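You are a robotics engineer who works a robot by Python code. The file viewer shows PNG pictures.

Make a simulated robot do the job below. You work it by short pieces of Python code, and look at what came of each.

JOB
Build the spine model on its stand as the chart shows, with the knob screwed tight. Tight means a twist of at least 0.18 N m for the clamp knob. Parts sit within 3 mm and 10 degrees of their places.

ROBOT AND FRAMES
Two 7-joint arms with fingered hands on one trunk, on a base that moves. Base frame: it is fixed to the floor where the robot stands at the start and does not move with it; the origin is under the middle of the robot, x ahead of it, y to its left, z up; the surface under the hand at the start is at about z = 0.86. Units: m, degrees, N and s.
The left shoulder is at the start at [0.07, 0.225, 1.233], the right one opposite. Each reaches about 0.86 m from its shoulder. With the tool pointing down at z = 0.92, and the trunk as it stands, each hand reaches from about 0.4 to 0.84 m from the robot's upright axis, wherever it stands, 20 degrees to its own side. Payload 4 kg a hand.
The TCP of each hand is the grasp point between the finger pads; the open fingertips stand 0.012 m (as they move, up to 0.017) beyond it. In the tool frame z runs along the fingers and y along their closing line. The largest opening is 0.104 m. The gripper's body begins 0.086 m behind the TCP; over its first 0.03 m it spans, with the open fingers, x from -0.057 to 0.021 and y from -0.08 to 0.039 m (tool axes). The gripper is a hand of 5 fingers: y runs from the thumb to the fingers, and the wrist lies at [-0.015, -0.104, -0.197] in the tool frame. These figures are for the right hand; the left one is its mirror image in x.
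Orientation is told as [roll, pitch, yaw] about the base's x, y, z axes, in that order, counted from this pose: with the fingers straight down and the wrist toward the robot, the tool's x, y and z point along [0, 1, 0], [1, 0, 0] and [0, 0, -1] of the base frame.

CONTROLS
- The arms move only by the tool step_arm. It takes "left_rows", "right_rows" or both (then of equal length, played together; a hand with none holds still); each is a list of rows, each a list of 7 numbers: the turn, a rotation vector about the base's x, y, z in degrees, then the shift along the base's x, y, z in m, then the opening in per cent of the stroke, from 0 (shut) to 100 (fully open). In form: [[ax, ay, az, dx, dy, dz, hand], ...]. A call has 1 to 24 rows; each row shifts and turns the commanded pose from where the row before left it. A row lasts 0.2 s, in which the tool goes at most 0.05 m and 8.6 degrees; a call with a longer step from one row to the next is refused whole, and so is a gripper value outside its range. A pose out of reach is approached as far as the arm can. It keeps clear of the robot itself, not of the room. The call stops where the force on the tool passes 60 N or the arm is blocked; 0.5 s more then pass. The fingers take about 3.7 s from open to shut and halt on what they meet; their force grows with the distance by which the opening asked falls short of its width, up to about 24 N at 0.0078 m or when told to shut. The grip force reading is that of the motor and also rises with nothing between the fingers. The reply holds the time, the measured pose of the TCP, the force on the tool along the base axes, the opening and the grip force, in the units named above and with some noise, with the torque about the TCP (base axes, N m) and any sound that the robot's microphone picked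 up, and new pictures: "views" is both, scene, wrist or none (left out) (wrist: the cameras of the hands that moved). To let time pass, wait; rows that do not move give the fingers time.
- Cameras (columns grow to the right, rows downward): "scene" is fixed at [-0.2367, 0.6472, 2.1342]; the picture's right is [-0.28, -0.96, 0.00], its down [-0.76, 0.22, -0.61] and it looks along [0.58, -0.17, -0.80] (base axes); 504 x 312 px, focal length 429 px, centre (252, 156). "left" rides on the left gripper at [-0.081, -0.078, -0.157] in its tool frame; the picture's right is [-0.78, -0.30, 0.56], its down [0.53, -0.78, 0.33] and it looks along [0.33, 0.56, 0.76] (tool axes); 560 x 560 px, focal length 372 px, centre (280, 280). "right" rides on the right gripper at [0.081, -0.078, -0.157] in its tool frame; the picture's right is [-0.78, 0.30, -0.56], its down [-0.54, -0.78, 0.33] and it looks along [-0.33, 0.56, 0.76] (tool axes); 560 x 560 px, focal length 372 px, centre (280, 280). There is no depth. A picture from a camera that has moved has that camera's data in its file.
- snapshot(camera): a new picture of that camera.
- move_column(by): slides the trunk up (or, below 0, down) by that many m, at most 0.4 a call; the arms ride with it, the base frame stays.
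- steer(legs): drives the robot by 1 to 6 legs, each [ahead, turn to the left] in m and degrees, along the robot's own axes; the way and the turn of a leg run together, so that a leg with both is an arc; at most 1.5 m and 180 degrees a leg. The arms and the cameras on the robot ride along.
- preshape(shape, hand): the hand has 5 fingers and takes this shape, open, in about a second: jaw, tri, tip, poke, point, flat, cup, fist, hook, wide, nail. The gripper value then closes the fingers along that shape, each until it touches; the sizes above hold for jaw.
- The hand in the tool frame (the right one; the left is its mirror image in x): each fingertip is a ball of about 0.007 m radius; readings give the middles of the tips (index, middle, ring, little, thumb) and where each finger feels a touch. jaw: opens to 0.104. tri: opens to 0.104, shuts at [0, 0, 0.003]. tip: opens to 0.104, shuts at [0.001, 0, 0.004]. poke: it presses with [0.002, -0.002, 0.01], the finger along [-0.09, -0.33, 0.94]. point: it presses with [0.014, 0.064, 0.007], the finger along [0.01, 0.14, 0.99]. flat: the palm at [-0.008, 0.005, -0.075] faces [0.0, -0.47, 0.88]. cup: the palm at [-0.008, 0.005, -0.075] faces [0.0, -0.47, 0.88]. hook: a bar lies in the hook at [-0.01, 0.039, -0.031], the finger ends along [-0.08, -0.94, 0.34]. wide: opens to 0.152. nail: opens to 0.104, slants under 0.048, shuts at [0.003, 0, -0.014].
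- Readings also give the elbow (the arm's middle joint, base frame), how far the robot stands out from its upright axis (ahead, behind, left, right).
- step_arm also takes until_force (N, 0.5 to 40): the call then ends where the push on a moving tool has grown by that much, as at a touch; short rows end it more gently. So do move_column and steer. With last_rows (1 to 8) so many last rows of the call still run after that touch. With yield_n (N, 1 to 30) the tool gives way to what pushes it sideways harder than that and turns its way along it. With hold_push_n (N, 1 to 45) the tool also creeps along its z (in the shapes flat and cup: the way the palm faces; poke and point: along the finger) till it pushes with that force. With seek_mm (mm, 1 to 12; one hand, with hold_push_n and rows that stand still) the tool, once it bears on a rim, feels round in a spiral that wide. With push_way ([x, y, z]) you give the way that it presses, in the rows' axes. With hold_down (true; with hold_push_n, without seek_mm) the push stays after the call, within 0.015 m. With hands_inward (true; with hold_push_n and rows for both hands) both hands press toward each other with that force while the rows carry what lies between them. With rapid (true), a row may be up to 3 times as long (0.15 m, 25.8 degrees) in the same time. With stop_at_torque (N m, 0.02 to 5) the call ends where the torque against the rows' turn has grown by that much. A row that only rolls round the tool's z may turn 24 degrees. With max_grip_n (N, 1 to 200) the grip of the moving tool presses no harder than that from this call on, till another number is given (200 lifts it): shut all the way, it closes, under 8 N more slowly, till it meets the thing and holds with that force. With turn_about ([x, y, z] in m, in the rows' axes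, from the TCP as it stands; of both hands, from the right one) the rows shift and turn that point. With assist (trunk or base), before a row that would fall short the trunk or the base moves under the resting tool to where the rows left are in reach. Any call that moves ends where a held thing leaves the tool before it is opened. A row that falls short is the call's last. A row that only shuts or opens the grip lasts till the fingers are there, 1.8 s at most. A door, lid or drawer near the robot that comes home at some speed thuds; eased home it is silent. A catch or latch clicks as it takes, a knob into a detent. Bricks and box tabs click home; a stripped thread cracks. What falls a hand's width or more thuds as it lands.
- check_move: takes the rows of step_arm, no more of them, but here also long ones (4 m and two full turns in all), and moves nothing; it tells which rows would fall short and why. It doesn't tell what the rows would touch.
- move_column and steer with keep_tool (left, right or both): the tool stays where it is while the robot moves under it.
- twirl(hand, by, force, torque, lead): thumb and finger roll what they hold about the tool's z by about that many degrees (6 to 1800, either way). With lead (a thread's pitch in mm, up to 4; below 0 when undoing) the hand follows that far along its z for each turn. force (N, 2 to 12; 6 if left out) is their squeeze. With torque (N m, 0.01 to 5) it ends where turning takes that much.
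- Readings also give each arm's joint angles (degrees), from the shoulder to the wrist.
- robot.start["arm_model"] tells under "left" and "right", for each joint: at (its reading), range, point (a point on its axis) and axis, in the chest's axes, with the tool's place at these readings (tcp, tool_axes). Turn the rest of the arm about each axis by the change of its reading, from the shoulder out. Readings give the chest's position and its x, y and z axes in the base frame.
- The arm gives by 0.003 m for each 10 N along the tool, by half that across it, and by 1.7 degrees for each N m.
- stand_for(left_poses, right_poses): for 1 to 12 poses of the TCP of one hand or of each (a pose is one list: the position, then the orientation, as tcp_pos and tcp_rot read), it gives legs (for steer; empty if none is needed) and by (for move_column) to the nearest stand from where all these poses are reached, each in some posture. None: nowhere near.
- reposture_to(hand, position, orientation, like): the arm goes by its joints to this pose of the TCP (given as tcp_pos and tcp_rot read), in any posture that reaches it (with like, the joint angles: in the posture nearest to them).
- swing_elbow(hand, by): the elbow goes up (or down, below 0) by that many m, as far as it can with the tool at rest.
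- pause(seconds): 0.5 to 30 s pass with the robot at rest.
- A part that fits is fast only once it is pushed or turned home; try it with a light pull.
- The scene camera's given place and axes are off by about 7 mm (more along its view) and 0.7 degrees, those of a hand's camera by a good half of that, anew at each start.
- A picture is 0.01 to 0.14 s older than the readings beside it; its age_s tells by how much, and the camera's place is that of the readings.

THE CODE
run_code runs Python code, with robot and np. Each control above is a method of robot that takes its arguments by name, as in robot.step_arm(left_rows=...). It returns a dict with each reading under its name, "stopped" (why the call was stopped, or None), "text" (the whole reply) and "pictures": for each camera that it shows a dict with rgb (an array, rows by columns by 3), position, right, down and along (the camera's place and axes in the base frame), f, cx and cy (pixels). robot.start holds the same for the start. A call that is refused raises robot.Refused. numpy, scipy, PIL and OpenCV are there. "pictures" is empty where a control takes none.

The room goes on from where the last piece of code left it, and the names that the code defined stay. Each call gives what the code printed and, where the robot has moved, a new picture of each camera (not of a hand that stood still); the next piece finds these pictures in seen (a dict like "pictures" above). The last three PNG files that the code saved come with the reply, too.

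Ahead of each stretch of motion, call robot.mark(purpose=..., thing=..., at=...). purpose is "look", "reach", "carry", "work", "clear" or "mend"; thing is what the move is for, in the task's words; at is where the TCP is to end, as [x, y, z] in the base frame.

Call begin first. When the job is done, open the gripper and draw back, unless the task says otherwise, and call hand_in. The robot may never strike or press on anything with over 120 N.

Request:
begin()

```text
The code runs in /workdir/runs/start0.
time_s: 0.0
left_tcp_pos: [0.295, 0.397, 1.1746]
left_tcp_rot: [-0.1, 0.0, -0.1]
left_force: [0.1, 0.2, 0.1]
left_torque: [-0.02, 0.03, -0.01]
left_grip_width: 0.1035
left_gripper_force: 0.0
left_shape: jaw
left_fingertips: [[-0.0058, 0.0581, 0.003], [0.0108, 0.0583, 0.0036], [0.027, 0.0601, 0.0007], [0.0434, 0.0559, -0.0193], [-0.0006, -0.059, 0.0022]]
left_joint angles: [68.5, 128.1, -43.3, 138.9, 108.6, -63.4, 20.7]
left_elbow: [-0.1032, 0.4939, 1.3155]
right_tcp_pos: [0.5741, 0.0454, 1.2103]
right_tcp_rot: [0.0, 0.0, -0.1]
right_force: [0.0, -0.2, -0.7]
right_torque: [-0.01, 0.0, 0.0]
right_grip_width: 0.1038
right_gripper_force: 0.0
right_shape: jaw
right_fingertips: [[0.0067, 0.0585, 0.003], [-0.0115, 0.0595, 0.0041], [-0.0283, 0.0588, 0.0003], [-0.0437, 0.0568, -0.0195], [0.0007, -0.0592, 0.0015]]
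right_joint angles: [109.0, 9.6, -84.0, 83.5, -107.9, 90.7, -107.2]
right_elbow: [0.3817, -0.263, 1.3424]
trunk travel left (down, up): [-0.728, 0.212]
robot x, y, heading: [0.0021, 0.0009, -0.2]
stands out: [0.65, 0.27, 0.569, 0.324]
chest position: [0.0006, 0.0008, 1.2326]
chest axes: [[1.0, 0.0, -0.0001], [0.0, 1.0, -0.0002], [0.0001, 0.0002, 1.0]]
at 0 s; pictures: scene, right, left
```

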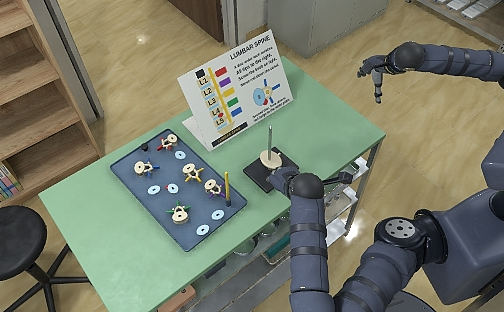

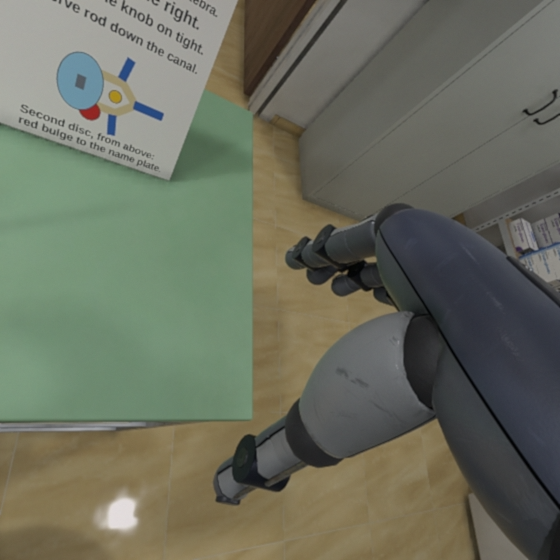

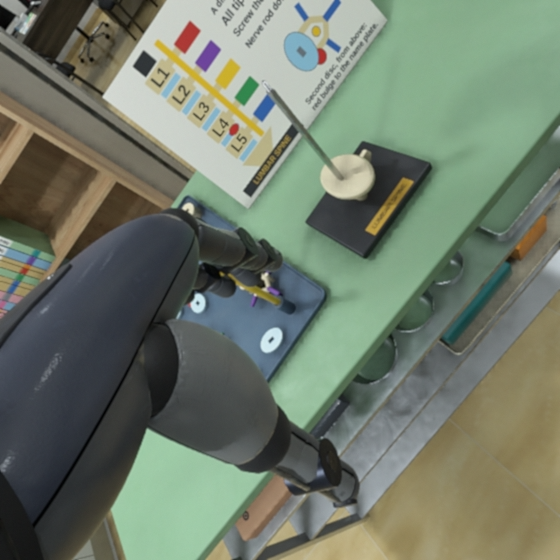

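```python
from PIL import Image
import cv2
P=robot.start['pictures']
for k,v in P.items(): print(k,{a:b for a,b in v.items() if a!='rgb'})
def crop(p,box,s,name):
    a=p['rgb'] if isinstance(p,dict) else p
    im=Image.fromarray(np.asarray(a,dtype=np.uint8)).crop(box)
    im=im.resize((int(im.width*s),int(im.height*s)),Image.LANCZOS); im.save(name)
crop(P['scene'],(170,20,320,170),7,'a.png')
crop(P['scene'],(100,115,310,260),6,'b.png')
crop(P['left'],(90,0,450,280),3.5,'c.png')
print(robot.start.keys())
print(robot.start['arm_model'])
```

```text
scene {'position': array([-0.2367,  0.6472,  2.1342]), 'right': array([-0.2814, -0.9596,  0.    ]), 'down': array([-0.7633,  0.2238, -0.606 ]), 'along': array([ 0.5815, -0.1705, -0.7954]), 'f': 428.6, 'cx': 252.0, 'cy': 156.0, 'age_s': 0.062}
right {'position': array([0.4941, 0.1272, 1.3667]), 'right': array([ 0.2959, -0.776 ,  0.5571]), 'down': array([-0.7771, -0.5347, -0.332 ]), 'along': array([ 0.5554, -0.3347, -0.7612]), 'f': 371.8, 'cx': 280.0, 'cy': 280.0, 'age_s': 0.032}
left {'position': array([0.2172, 0.3177, 1.3321]), 'right': array([-0.2966, -0.776 , -0.5568]), 'down': array([-0.7776,  0.5347, -0.3309]), 'along': array([ 0.5545,  0.3347, -0.7619]), 'f': 371.8, 'cx': 280.0, 'cy': 280.0, 'age_s': 0.044}
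dict_keys(['stopped', 'text', 'time_s', 'left_tcp_pos', 'left_tcp_rot', 'left_force', 'left_torque', 'left_grip_width', 'left_gripper_force', 'left_shape', 'left_fingertips', 'left_joint angles', 'left_elbow', 'right_tcp_pos', 'right_tcp_rot', 'right_force', 'right_torque', 'right_grip_width', 'right_gripper_force', 'right_shape', 'right_fingertips', 'right_joint angles', 'right_elbow', 'trunk travel left (down, up)', 'robot x, y, heading', 'stands out', 'chest position', 'chest axes', 'pictures', 'arm_model'])
{'left': {'at': [68.54, 128.08, -43.27, 138.95, 108.6, -63.37, 20.7], 'range': [[-66.0, 170.0], [-23.0, 147.0], [-147.0, 147.0], [2.0, 144.0], [-164.0, 164.0], [-115.0, 115.0], [-172.0, 172.0]], 'point': [[0.0698, 0.1548, 0.0001], [0.0698, 0.2248, 0.0001], [0.013, 0.3027, 0.0225], [-0.1042, 0.493, 0.0842], [-0.0072, 0.4783, 0.1088], [0.1905, 0.4117, 0.1395], [0.2236, 0.4118, 0.0955]], 'axis': [[0.0, -1.0, -0.0002], [0.3657, -0.0002, 0.9307], [0.574, -0.7871, -0.2257], [0.2827, 0.4492, -0.8475], [-0.9376, 0.316, -0.1453], [-0.2821, -0.9353, -0.2135], [-0.6021, -0.0007, 0.7985]], 'slides': [False, False, False, False, False, False, False], 'tcp': [0.295, 0.3969, -0.0578], 'tool_axes': [[-0.0001, 1.0, 0.0007], [1.0, 0.0001, 0.0003], [0.0003, 0.0007, -1.0]]}, 'right': {'at': [109.0, 9.65, -84.0, 83.48, -107.91, 90.72, -107.24], 'range': [[-66.0, 170.0], [-23.0, 147.0], [-147.0, 147.0], [2.0, 144.0], [-164.0, 164.0], [-115.0, 115.0], [-172.0, 172.0]], 'point': [[0.0698, -0.1552, 0.0], [0.0698, -0.2252, 0.0], [0.1621, -0.2418, 0.0318], [0.3799, -0.2609, 0.109], [0.4208, -0.1718, 0.1338], [0.469, 0.0296, 0.1736], [0.5021, 0.0296, 0.1296]], 'axis': [[0.0, -1.0, -0.0002], [0.3256, 0.0002, -0.9455], [0.9321, -0.1676, 0.321], [-0.3404, -0.1032, 0.9346], [0.2285, 0.9551, 0.1887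], [-0.7632, 0.2961, -0.5743], [0.6015, 0.0007, -0.7989]], 'slides': [False, False, False, False, False, False, False], 'tcp': [0.5733, 0.0447, -0.0237], 'tool_axes': [[-0.0006, 1.0, 0.0005], [1.0, 0.0006, -0.0004], [-0.0004, 0.0005, -1.0]]}}
at 0 s; pictures: a.png, b.png, c.png
```

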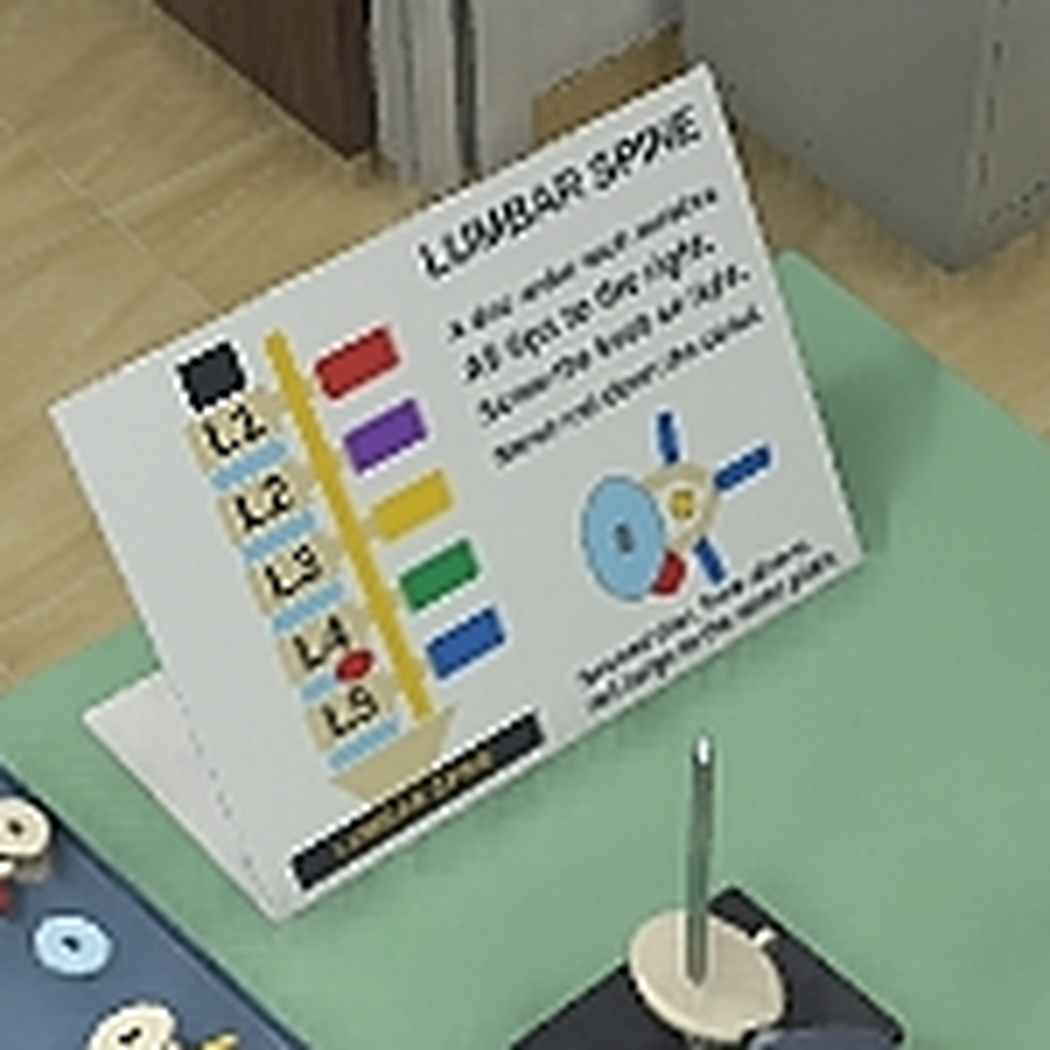

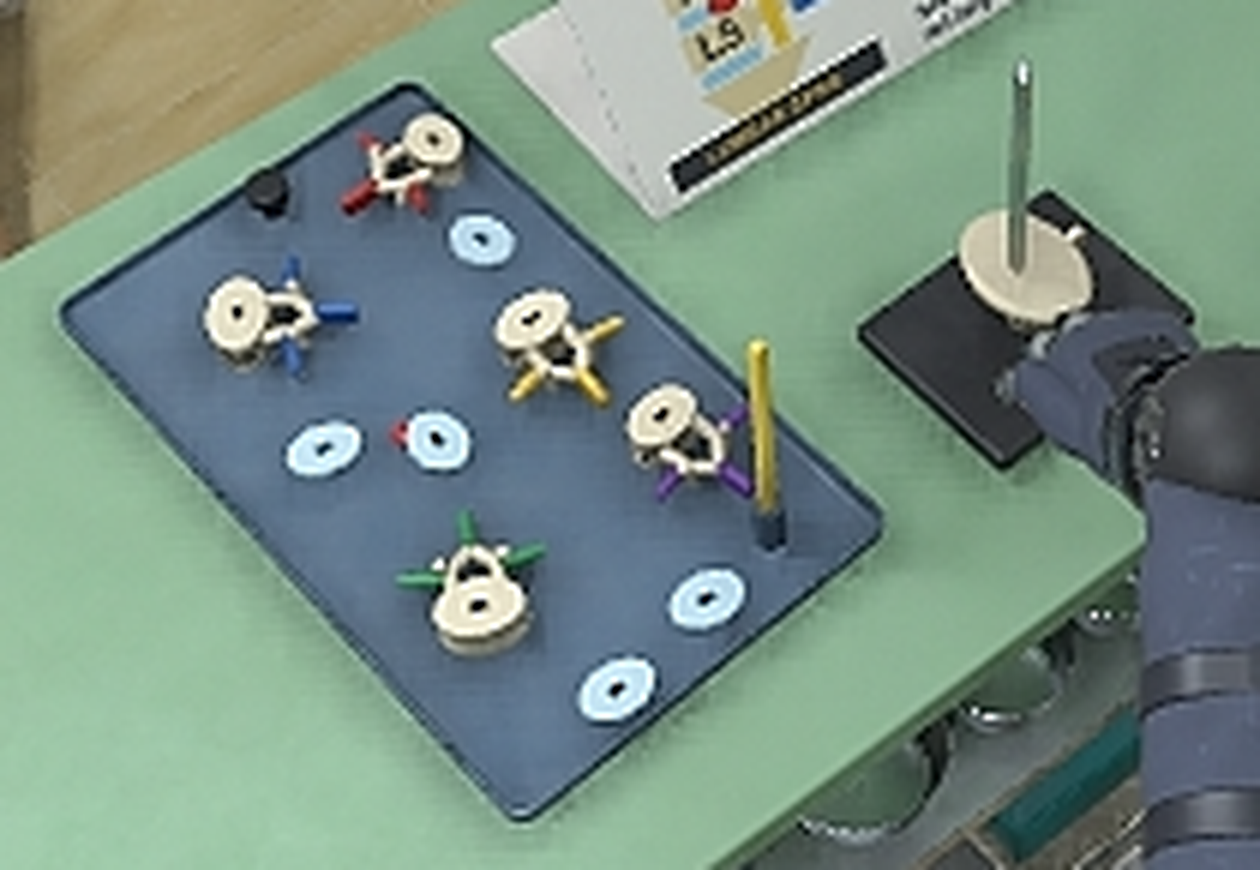

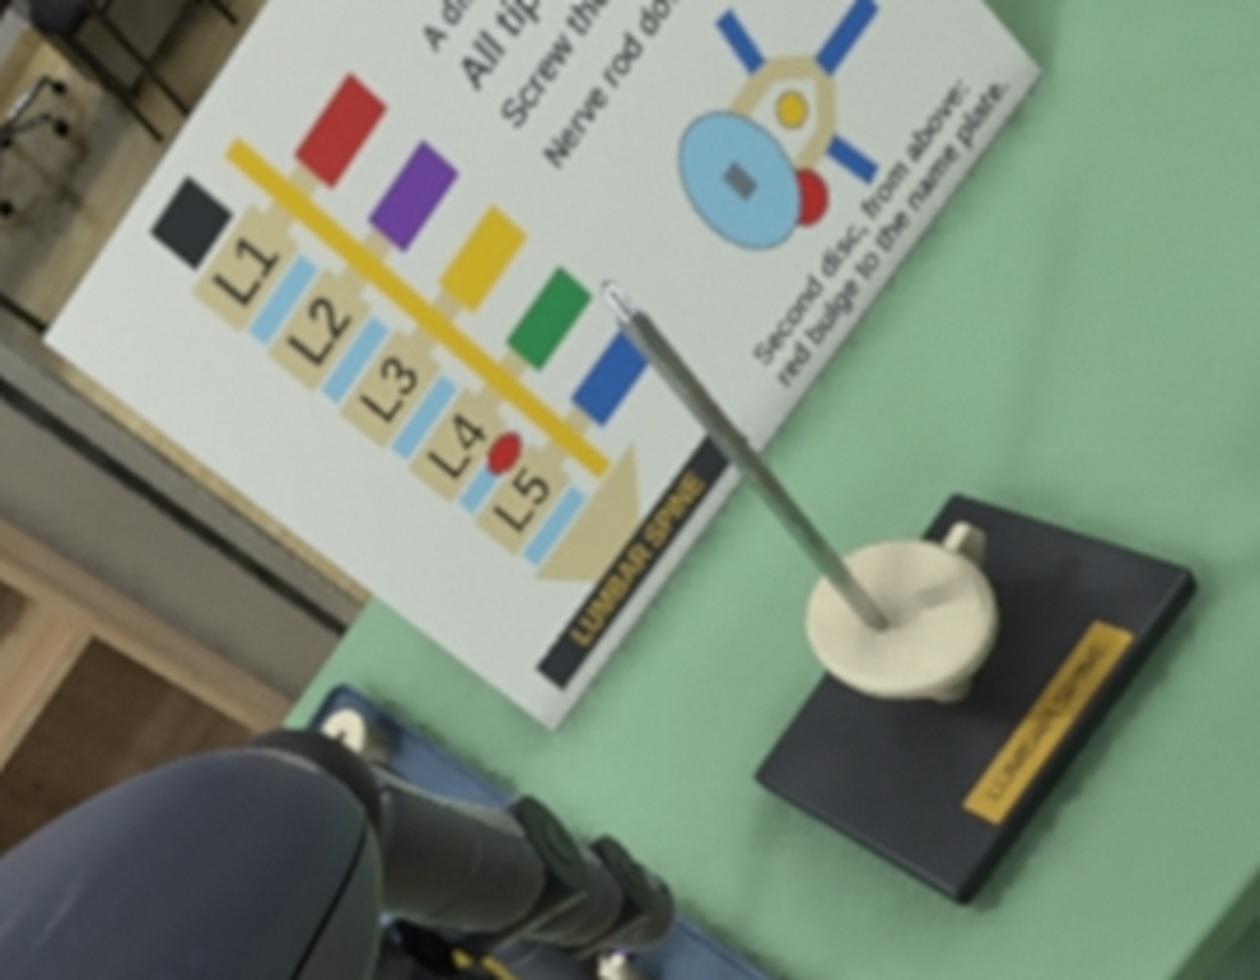

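```python
import time
from scipy.spatial.transform import Rotation as Rot
def snap(cam,n=6):
    ims=[];ps=[]
    for i in range(n):
        r=robot.snapshot(camera=cam); p=r['pictures'][cam]; ims.append(p['rgb'].astype(float)); ps.append(p)
    q=dict(ps[-1]); q['rgb']=np.clip(np.mean(ims,0)+.5,0,255).astype(np.uint8)
    for k in ('position','right','down','along'): q[k]=np.mean([p[k] for p in ps],0)
    q['sd']=np.std([p['position'] for p in ps],0)
    return q
t=time.time()
S0=snap('scene',10);L0=snap('left',8);R0=snap('right',8)
print(time.time()-t, L0['sd'])
def ray(p,u,v):
    d=p['along']+p['right']*(u-p['cx'])/p['f']+p['down']*(v-p['cy'])/p['f']; return d/np.linalg.norm(d)
def hit(p,u,v,z):
    d=ray(p,u,v); return p['position']+d*(z-p['position'][2])/d[2]
def proj(p,X):
    X=np.asarray(X,float)-p['position']; w=X@p['along']
    return np.stack([p['cx']+p['f']*(X@p['right'])/w,p['cy']+p['f']*(X@p['down'])/w],-1)
def tri(obs):
    A=np.zeros((3,3));b=np.zeros(3)
    for p,u,v in obs:
        d=ray(p,u,v);M=np.eye(3)-np.outer(d,d);A+=M;b+=M@p['position']
    X=np.linalg.solve(A,b)
    return X,[np.round(proj(p,X)-[u,v],2) for p,u,v in obs]
from PIL import ImageDraw
def topview(p,x0,x1,y0,y1,z,res,name=None,grid=0.05):
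    # up = +x, left = +y ; continuous pixel coords (pixel centre = i+0.5)
    xs=np.arange(x1,x0,-res);ys=np.arange(y1,y0,-res)
    X,Y=np.meshgrid(xs,ys,indexing='ij')
    uv=proj(p,np.stack([X,Y,np.full_like(X,z)],-1)).astype(np.float32)-0.5
    im=cv2.remap(p['rgb'],uv[...,0],uv[...,1],cv2.INTER_CUBIC)
    I=Image.fromarray(im)
    if grid:
        d=ImageDraw.Draw(I,'RGBA')
        for x in np.arange(np.ceil(x0/grid)*grid,x1,grid):
            r=(x1-x)/res; d.line([(0,r),(I.width,r)],fill=(255,255,255,60)); d.text((2,r),'%.3f'%x,fill=(255,0,0))
        for y in np.arange(np.ceil(y0/grid)*grid,y1,grid):
            c=(y1-y)/res; d.line([(c,0),(c,I.height)],fill=(255,255,255,60)); d.text((c+2,2),'%.3f'%y,fill=(255,0,0))
    if name: I.save(name)
    return I
topview(S0,0.3,1.1,0.0,1.05,0.86,0.0008,'a.png')
topview(L0,0.3,1.1,0.0,1.05,0.86,0.0008,'b.png')
topview(R0,0.3,1.1,0.0,1.05,0.86,0.0008,'c.png')
print(robot.snapshot(camera='left')['text'])
```

```text
5.674499273300171 [2.77555756e-17 5.55111512e-17 2.22044605e-16]
taken
at 0 s; pictures: a.png, b.png, c.png
```

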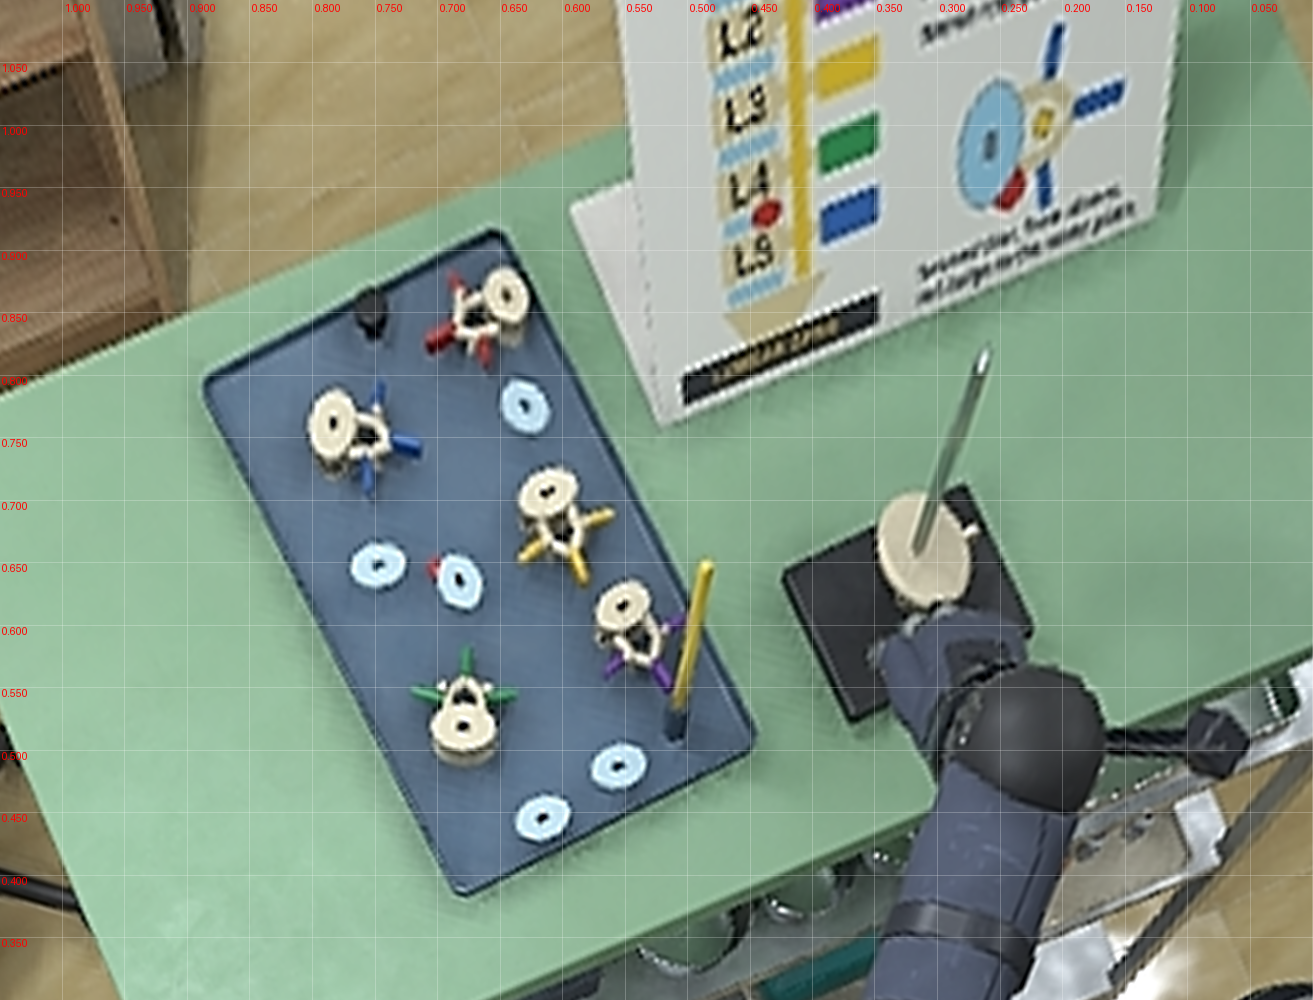

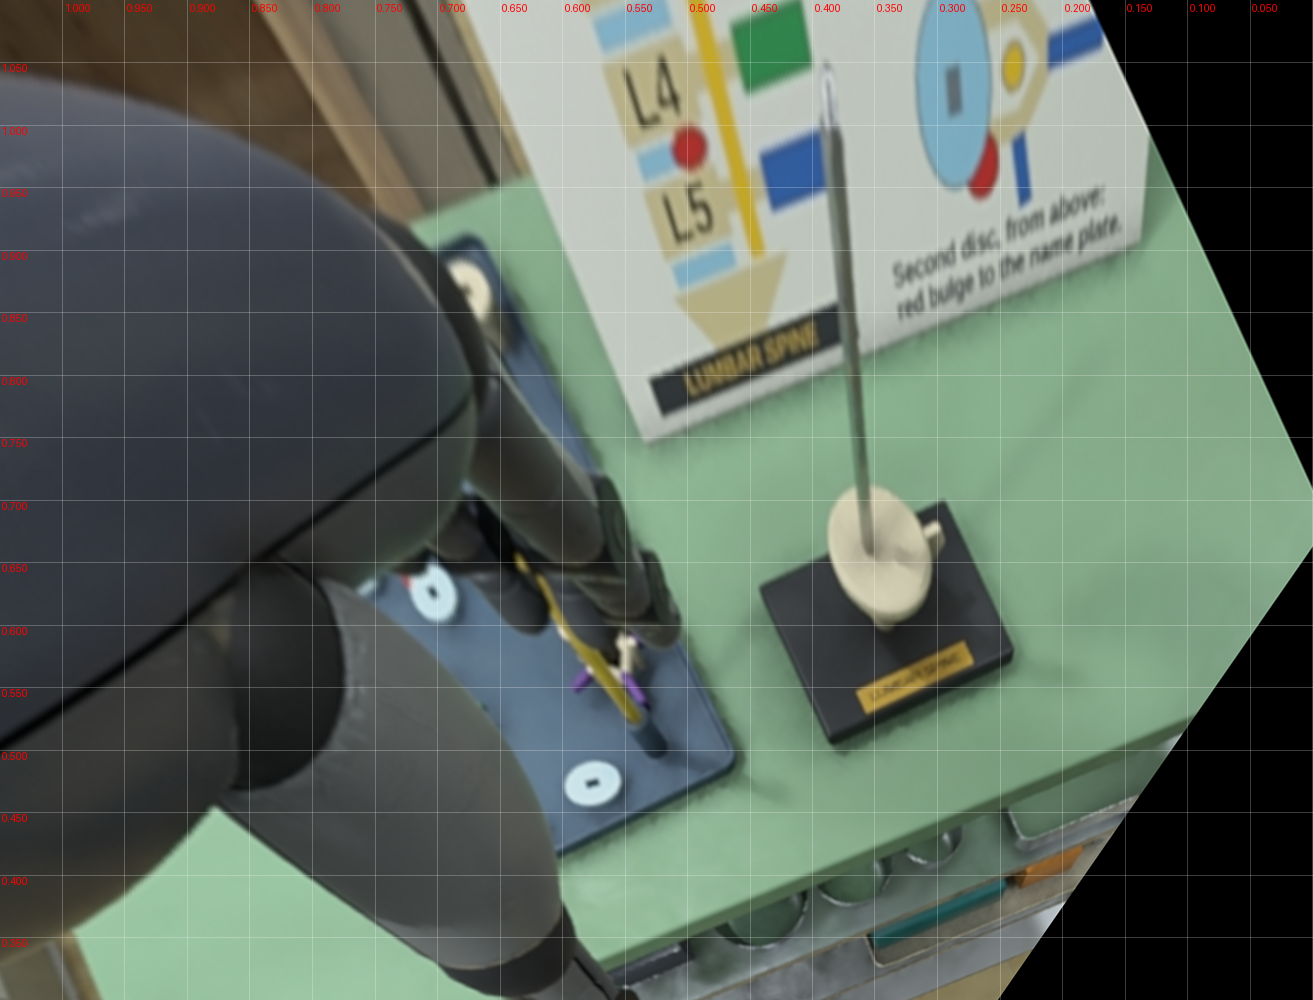

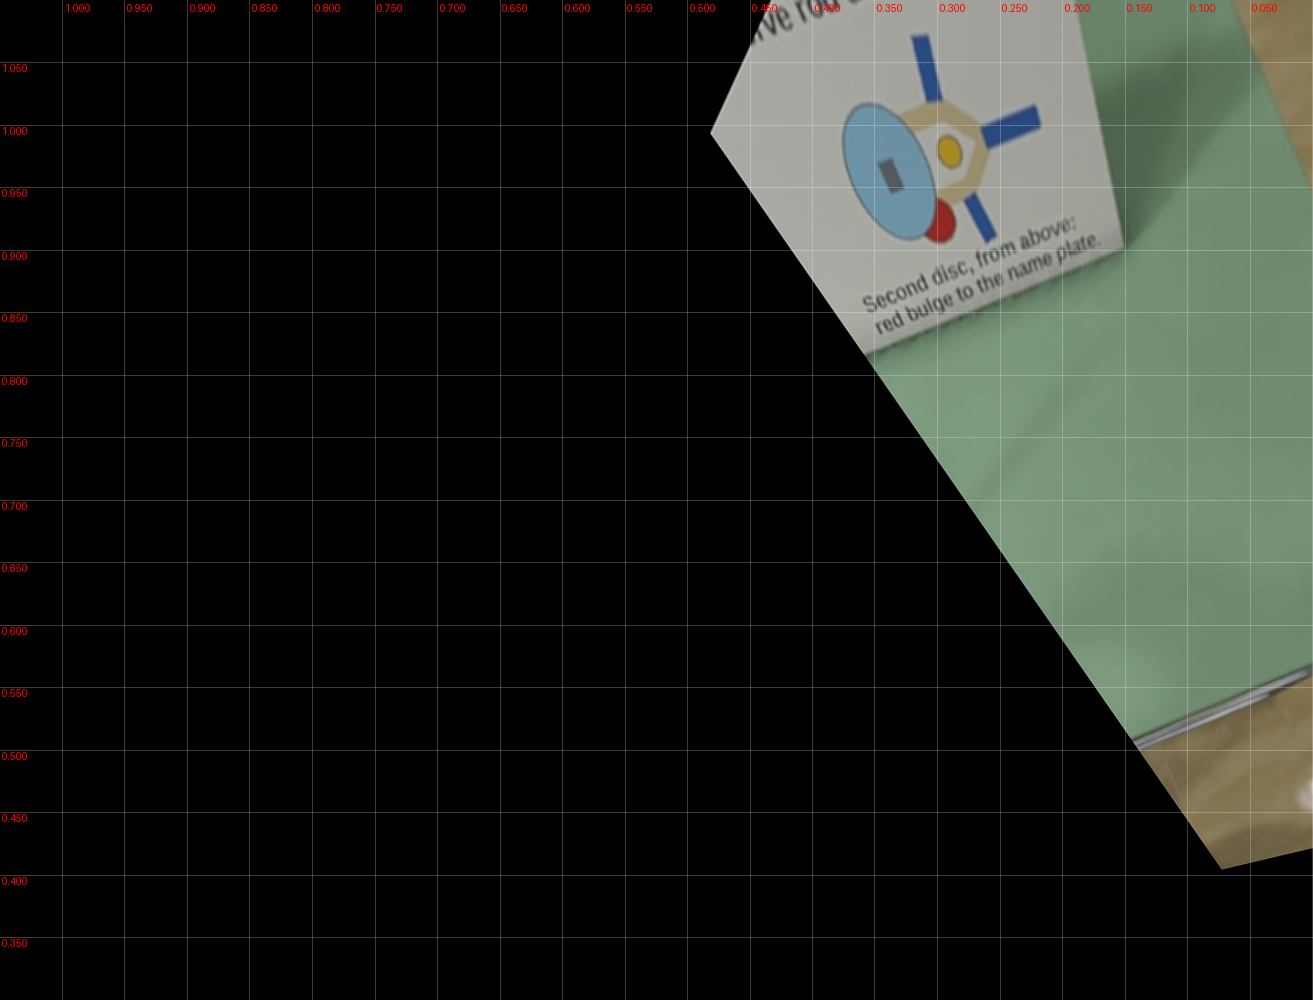

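```python
crop(L0,(230,255,330,365),9,'a.png')
crop(L0,(250,70,390,210),7,'b.png')
crop(S0,(125,125,245,245),9,'c.png')
```

```text
at 0 s; pictures: a.png, b.png, c.png
```

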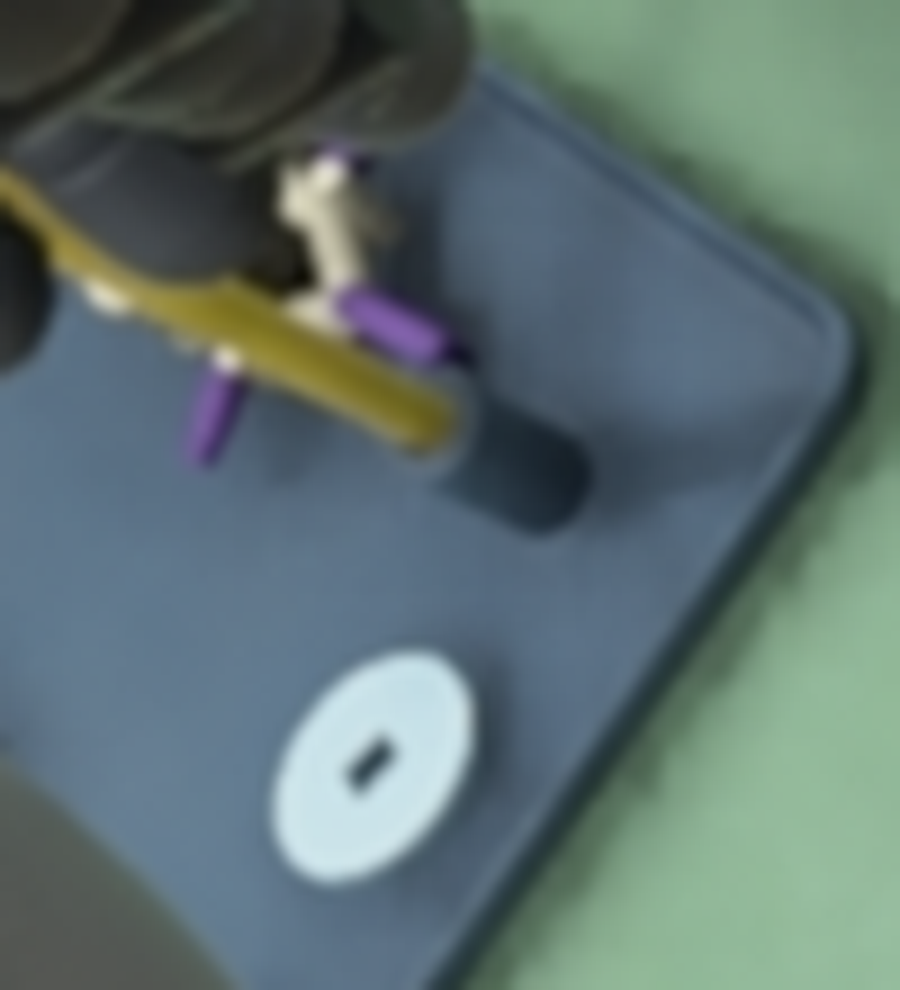

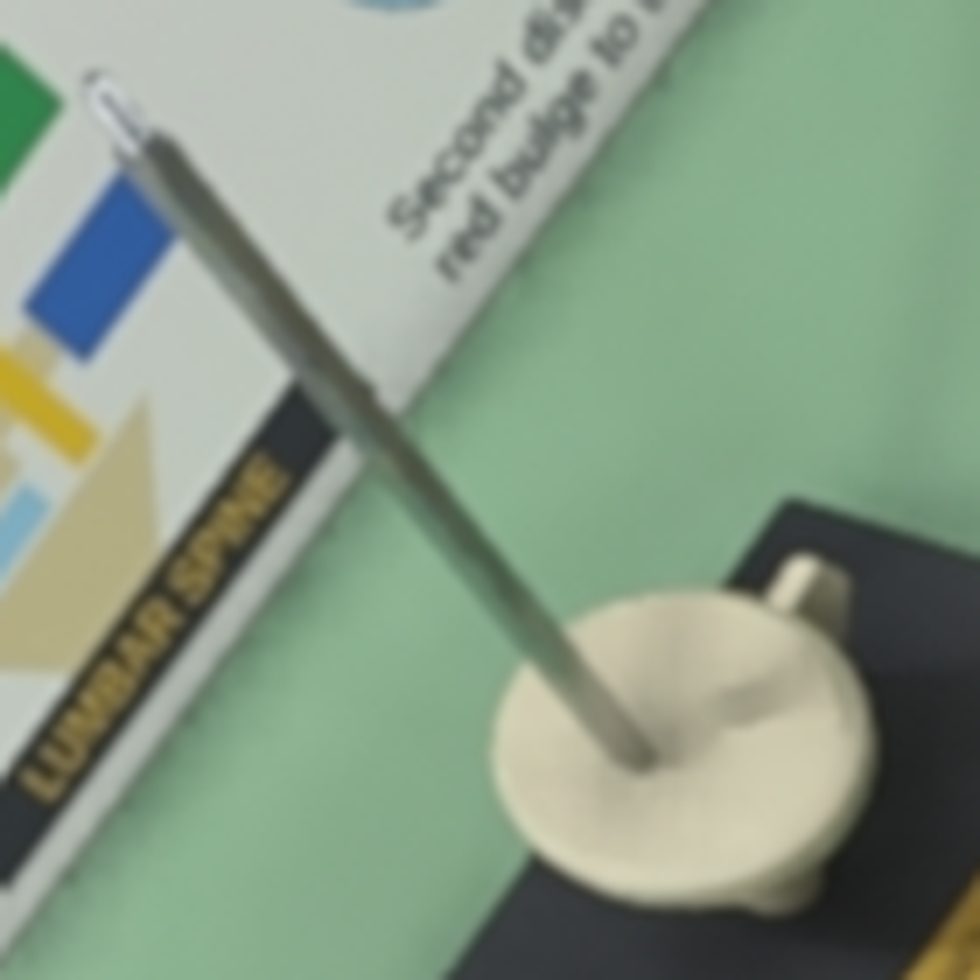

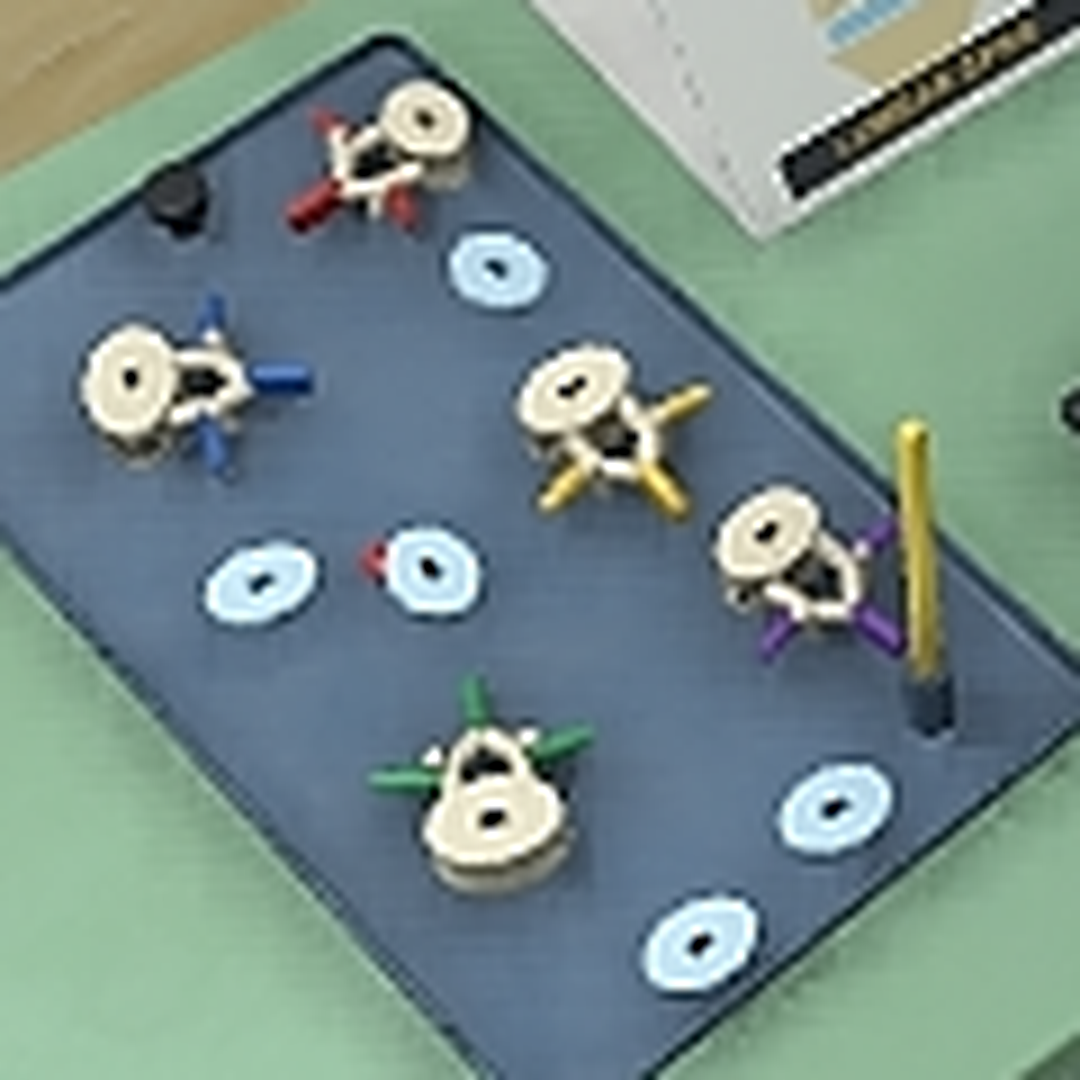

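```python
def gcrop(p,box,s,name,step=10,marks=None):
    a=p['rgb'] if isinstance(p,dict) else p
    im=Image.fromarray(np.asarray(a,dtype=np.uint8)).crop(box)
    im=im.resize((int(im.width*s),int(im.height*s)),Image.BICUBIC)
    d=ImageDraw.Draw(im,'RGBA')
    if step:
        for x in range(-(-box[0]//step)*step,box[2],step):
            c=(x-box[0])*s; d.line([(c,0),(c,im.height)],fill=(255,255,255,45)); d.text((c+2,2),str(x),fill=(255,0,0))
        for y in range(-(-box[1]//step)*step,box[3],step):
            c=(y-box[1])*s; d.line([(0,c),(im.width,c)],fill=(255,255,255,45)); d.text((2,c+2),str(y),fill=(255,0,0))
    if marks is not None:
        for m in marks:
            x=(m[0]-box[0])*s;y=(m[1]-box[1])*s; d.ellipse([x-1.5,y-1.5,x+1.5,y+1.5],fill=(255,0,255,255))
    if name: im.save(name)
    return im
gcrop(S0,(170,20,330,220),6,'a.png')
gcrop(L0,(230,0,450,360),4,'b.png',20)
gcrop(S0,(330,130,504,312),5,'c.png',20)
```

```text
at 0 s; pictures: a.png, b.png, c.png
```

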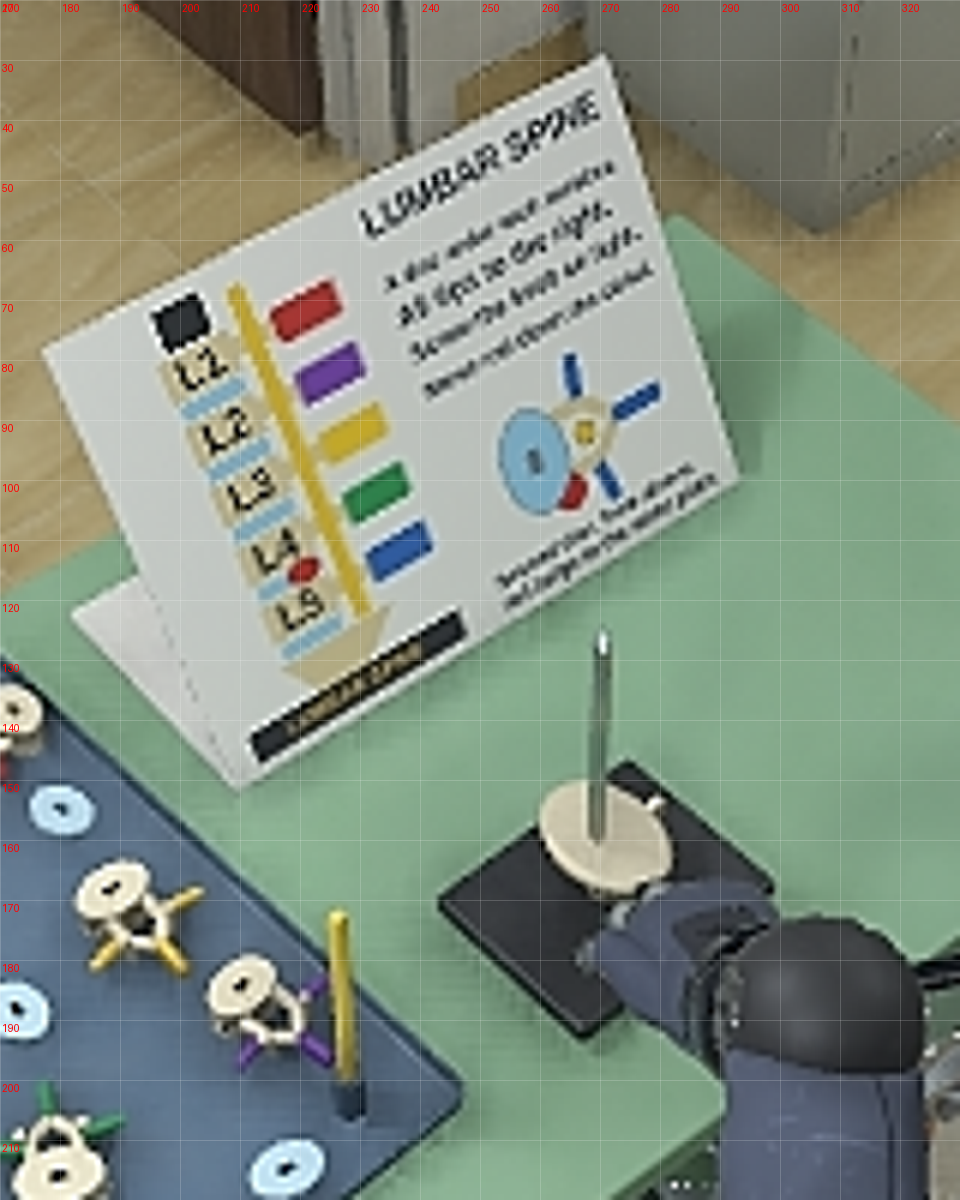

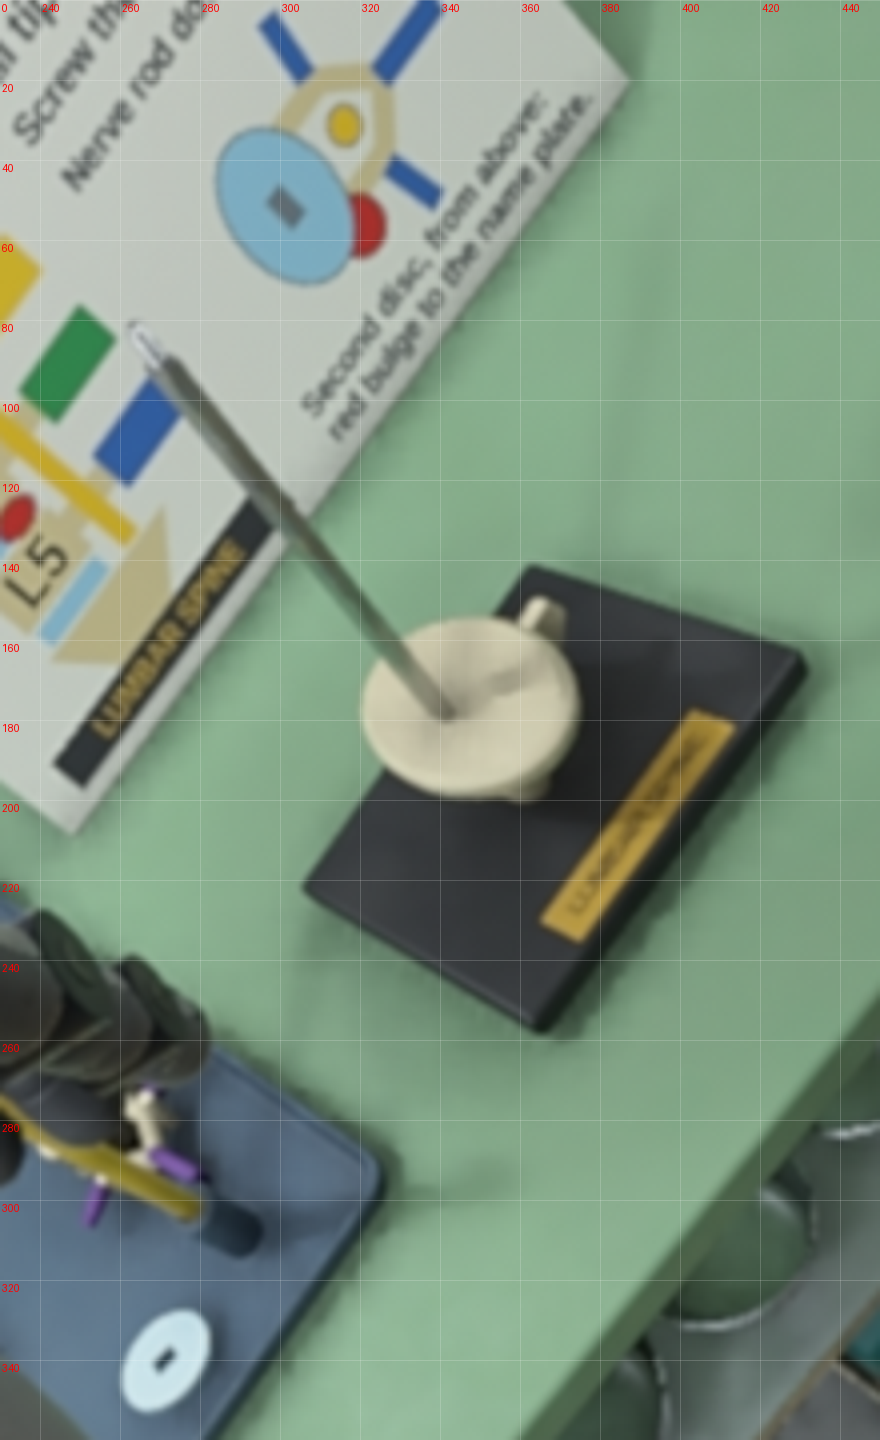

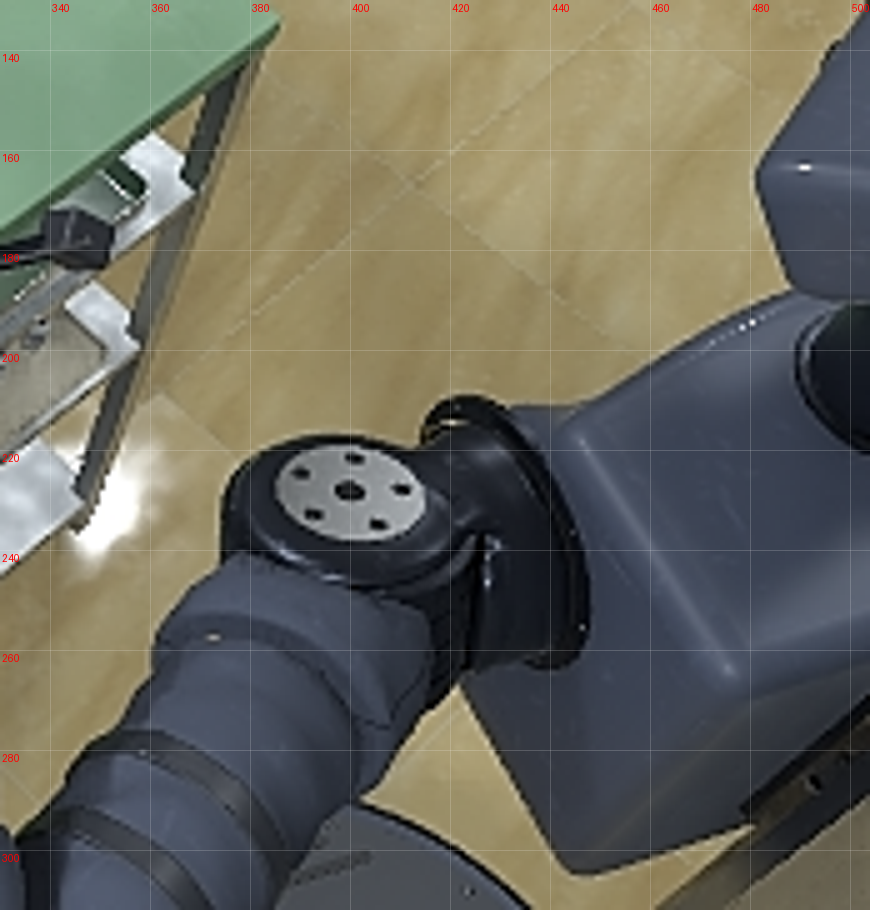

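```python
from scipy.optimize import least_squares
sa=lambda x,y:(170+x/6,20+y/6)
lb=lambda x,y:(230+x/4,y/4)
pairs={'chartBL':(sa(240,792),lb(73,837),0.861),'chartBR':(sa(742,479),lb(632,82),0.861),'dotY':(sa(585,431),lb(345,125),None),'dotG':(sa(535,461),lb(286,207),None),
'dotR':(sa(303,570),lb(17,518),None),'posttop':(sa(603,629),lb(134,324),None),'postfoot':(sa(597,838),lb(446,712),None),
'sFL':(sa(438,901),lb(302,886),None),'sFR':(sa(629,760),lb(531,564),None),'disc':(sa(287,1168),lb(165,1360),None),'chartTL':(sa(40,352),(102.5,97),None)}
def adj(p,w):
    q=dict(p);R=Rot.from_rotvec(w[3:]).as_matrix();q['position']=p['position']+w[:3]
    for k in('right','down','along'):q[k]=R@p[k]
    return q
names=list(pairs)
X0=[tri([(S0,*pairs[n][0]),(L0,*pairs[n][1])])[0] for n in names]
def f(x):
    s=adj(S0,x[:6]);l=adj(L0,x[6:12]);X=x[12:].reshape(-1,3);r=[x[:3]/0.007,x[3:6]/0.008,x[6:9]/0.003,x[9:12]/0.005]
    for n,Xi in zip(names,X):
        r+=[(proj(s,Xi)-pairs[n][0])/0.4,(proj(l,Xi)-pairs[n][1])/0.5]
        if pairs[n][2]: r.append([(Xi[2]-pairs[n][2])/0.004])
    r.append((X[5,:2]-X[6,:2])/0.0005);r.append([(X[7,2]-X[8,2])/0.0005,(X[0,2]-X[1,2])/0.0005,(X[9,2]-X[0,2]-0.011)/0.004])
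    return np.concatenate(r)
o=least_squares(f,np.concatenate([np.zeros(12)]+X0));print(o.cost,o.x[:12].round(4))
for n,Xi in zip(names,o.x[12:].reshape(-1,3)):print(n,Xi.round(4))
wS=o.x[:6];S0c=adj(S0,wS)
sc=lambda x,y:(125+x/9,125+y/9)
pp={'dA':(sc(700,943),.872),'dB':(sc(835,808),.872),'dC':(sc(261,583),.872),'dR':(sc(431,570),.872),'dD':(sc(497,269),.872),
'L5':(sc(131,378),.889),'L4':(sc(492,818),.889),'L3':(sc(573,387),.889),'L2':(sc(767,532),.889),'L1':(sc(425,118),.889),'knob':(sc(175,190),.885),'nerve':(sc(932,718),.864)}
POS={}
for k,(uv,z) in pp.items(): POS[k]=hit(S0c,*uv,z);print(k,POS[k].round(4))
for uv in [(386,133),(282,55.5),(38,195),(300,189),(140,306)]: print('table',hit(S0c,*uv,0.86).round(3))
for z in (1.02,1.04,1.06,1.08): print(hit(S0c,*sc(912,428),z))
```

```text
4.5895817626563105 [-0.0059  0.0012 -0.0002  0.0123  0.0041 -0.0069  0.0011 -0.0002 -0.0011
 -0.0014  0.0023  0.002 ]
chartBL [0.739  0.5322 0.862 ]
chartBR [0.9004 0.1401 0.862 ]
dotY [0.9021 0.2538 0.9401]
dotG [0.8857 0.2931 0.9403]
dotR [0.8266 0.4621 0.9529]
posttop [0.5889 0.349  1.1189]
postfoot [0.5888 0.3488 0.9356]
sFL [0.6157 0.4378 0.8751]
sFR [0.6823 0.2952 0.8751]
disc [0.4657 0.5681 0.8725]
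chartTL [0.8795 0.5902 1.1243]
dA [0.4271 0.6288 0.872 ]
dB [0.4667 0.5685 0.872 ]
dC [0.628  0.7573 0.872 ]
dR [0.6145 0.6931 0.872 ]
dD [0.7514 0.6406 0.872 ]
L5 [0.7275 0.7903 0.889 ]
L4 [0.49   0.6907 0.889 ]
L3 [0.6713 0.6231 0.889 ]
L2 [0.5819 0.5654 0.889 ]
L1 [0.8249 0.6543 0.889 ]
knob [0.8209 0.7603 0.885 ]
nerve [0.498  0.5234 0.864 ]
table [ 0.63  -0.139  0.86 ]
table [1.179 0.094 0.86 ]
table [0.735 1.151 0.86 ]
table [0.488 0.267 0.86 ]
table [0.244 0.861 0.86 ]
[0.52253832 0.51535658 1.02      ]
[0.50880153 0.5177447  1.04      ]
[0.49506474 0.52013283 1.06      ]
[0.48132796 0.52252095 1.08      ]
at 0 s; pictures: none, as the robot has not moved
```

```python
AM=robot.start['arm_model']
R00=np.array([[0,1,0],[1,0,0],[0,0,-1.]]).T
def rv(a,deg): 
    a=np.asarray(a,float);a=a/np.linalg.norm(a);t=np.radians(deg);K=np.array([[0,-a[2],a[1]],[a[2],0,-a[0]],[-a[1],a[0],0]])
    return np.eye(3)+np.sin(t)*K+(1-np.cos(t))*K@K
Rz=lambda d:rv([0,0,1],d)
def rpy2R(r): return Rot.from_euler('xyz',r,degrees=True).as_matrix()@R00
def R2rpy(R): return Rot.from_matrix(R@R00.T).as_euler('xyz',degrees=True)
def fk(h,q,full=False):
    m=AM[h];R=np.eye(3);t=np.zeros(3);pts=[];axs=[]
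    for i in range(7):
        p=R@np.array(m['point'][i])+t;a=R@np.array(m['axis'][i]);a/=np.linalg.norm(a);pts.append(p);axs.append(a)
        Q=rv(a,q[i]-m['at'][i]);R=Q@R;t=Q@(t-p)+p
    tcp=R@np.array(m['tcp'])+t;Rt=R@np.array(m['tool_axes']).T
    return (tcp,Rt,np.array(pts),np.array(axs)) if full else (tcp,Rt)
def ik(h,p,R,q0,it=60,center=0.15):
    rg=np.array(AM[h]['range']);q=np.array(q0,float);mid=rg.mean(1);hw=(rg[:,1]-rg[:,0])/2
    for k in range(it):
        t,Rt,pts,axs=fk(h,q,True)
        e=np.concatenate([p-t,0.25*Rot.from_matrix(R@Rt.T).as_rotvec()])
        if np.linalg.norm(e)<3e-4 and k>it//3: break
        J=np.vstack([np.cross(axs,t-pts).T,0.25*axs.T])
        Ji=J.T@np.linalg.inv(J@J.T+4e-4*np.eye(6))
        g=-((q-mid)/hw)**5*center*(k<it*0.7)
        dq=Ji@e+(np.eye(7)-Ji@J)@g
        dq*=min(1,0.4/np.abs(dq).max());q=np.clip(q+np.degrees(dq),rg[:,0]+2,rg[:,1]-2)
    return q,np.linalg.norm(e)
def tochest(p,R,st):
    x,y,hd,zc=st;Q=Rz(-hd);return Q@(np.array(p)-[x,y,zc]),Q@R
def ori(yaw,tilt,pitch=0): return rpy2R([-tilt,pitch,yaw])   # left hand, leaning to its left
def margin(h,q):
    rg=np.array(AM[h]['range']);return np.minimum(q-rg[:,0],rg[:,1]-q)
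rng=np.random.default_rng(0)
def allik(h,p,R,st,n=12):
    pc,Rc=tochest(p,R,st);rg=np.array(AM[h]['range']);out=[]
    for i in range(n):
        q,e=ik(h,pc,Rc,AM[h]['at'] if i==0 else rng.uniform(rg[:,0],rg[:,1]))
        if e<2e-3 and not any(np.abs(q-o).max()<25 for o in out): out.append(q)
    return out
print(ori(0,30)@[0,0,-1])
for h in ('left','right'):
    t,Rt,pts,axs=fk(h,AM[h]['at'],True);print(h,((pts-t)@Rt)[4:].round(3),(axs@Rt)[6].round(3),np.linalg.norm(pts[3]-pts[1]),np.linalg.norm(pts[5]-pts[3]))
np.set_printoptions(suppress=True,precision=4,linewidth=150)
U=np.array([np.cos(np.radians(22)),np.sin(np.radians(22))]);V=np.array([-U[1],U[0]])
POST=np.array([0.589,0.349,1.119])
for k,v in list(POS.items())+[('post',POST)]: print(k,(v[:2]@U).round(3),(v[:2]@V).round(3))
print(robot.stand_for(left_poses=[[0.825,0.654,0.88,-30,0,30],[0.82,0.76,0.88,0,0,30],[0.727,0.79,0.88,-30,0,-8],[0.589,0.349,1.14,-30,0,25],[0.589,0.349,0.94,-30,0,25],[0.427,0.629,0.875,-30,0,25]]))
```

```text
[0.        0.5       0.8660254]
left [[ 0.082 -0.302 -0.167]
 [ 0.015 -0.104 -0.197]
 [ 0.015 -0.071 -0.153]] [-0.    -0.602 -0.799] 0.33057533180804644 0.3106700339588613
right [[-0.216 -0.153 -0.158]
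 [-0.015 -0.104 -0.197]
 [-0.015 -0.071 -0.153]] [-0.     0.602  0.799] 0.33063197062595145 0.31064806453605986
dA 0.632 0.423
dB 0.646 0.352
dC 0.866 0.467
dR 0.829 0.412
dD 0.937 0.312
L5 0.971 0.46
L4 0.713 0.457
L3 0.856 0.326
L2 0.751 0.306
L1 1.01 0.298
knob 1.046 0.397
nerve 0.658 0.299
post 0.677 0.103
{'stopped': None, 'text': 'legs: [[0.0, 78.7], [0.3824, 0.0], [0.0, -108.7]]\nby: 0.0', 'legs': [[0.0, 78.7], [0.3824, 0.0], [0.0, -108.7]], 'by': 0.0, 'pictures': {}}
at 0 s; pictures: scene
```

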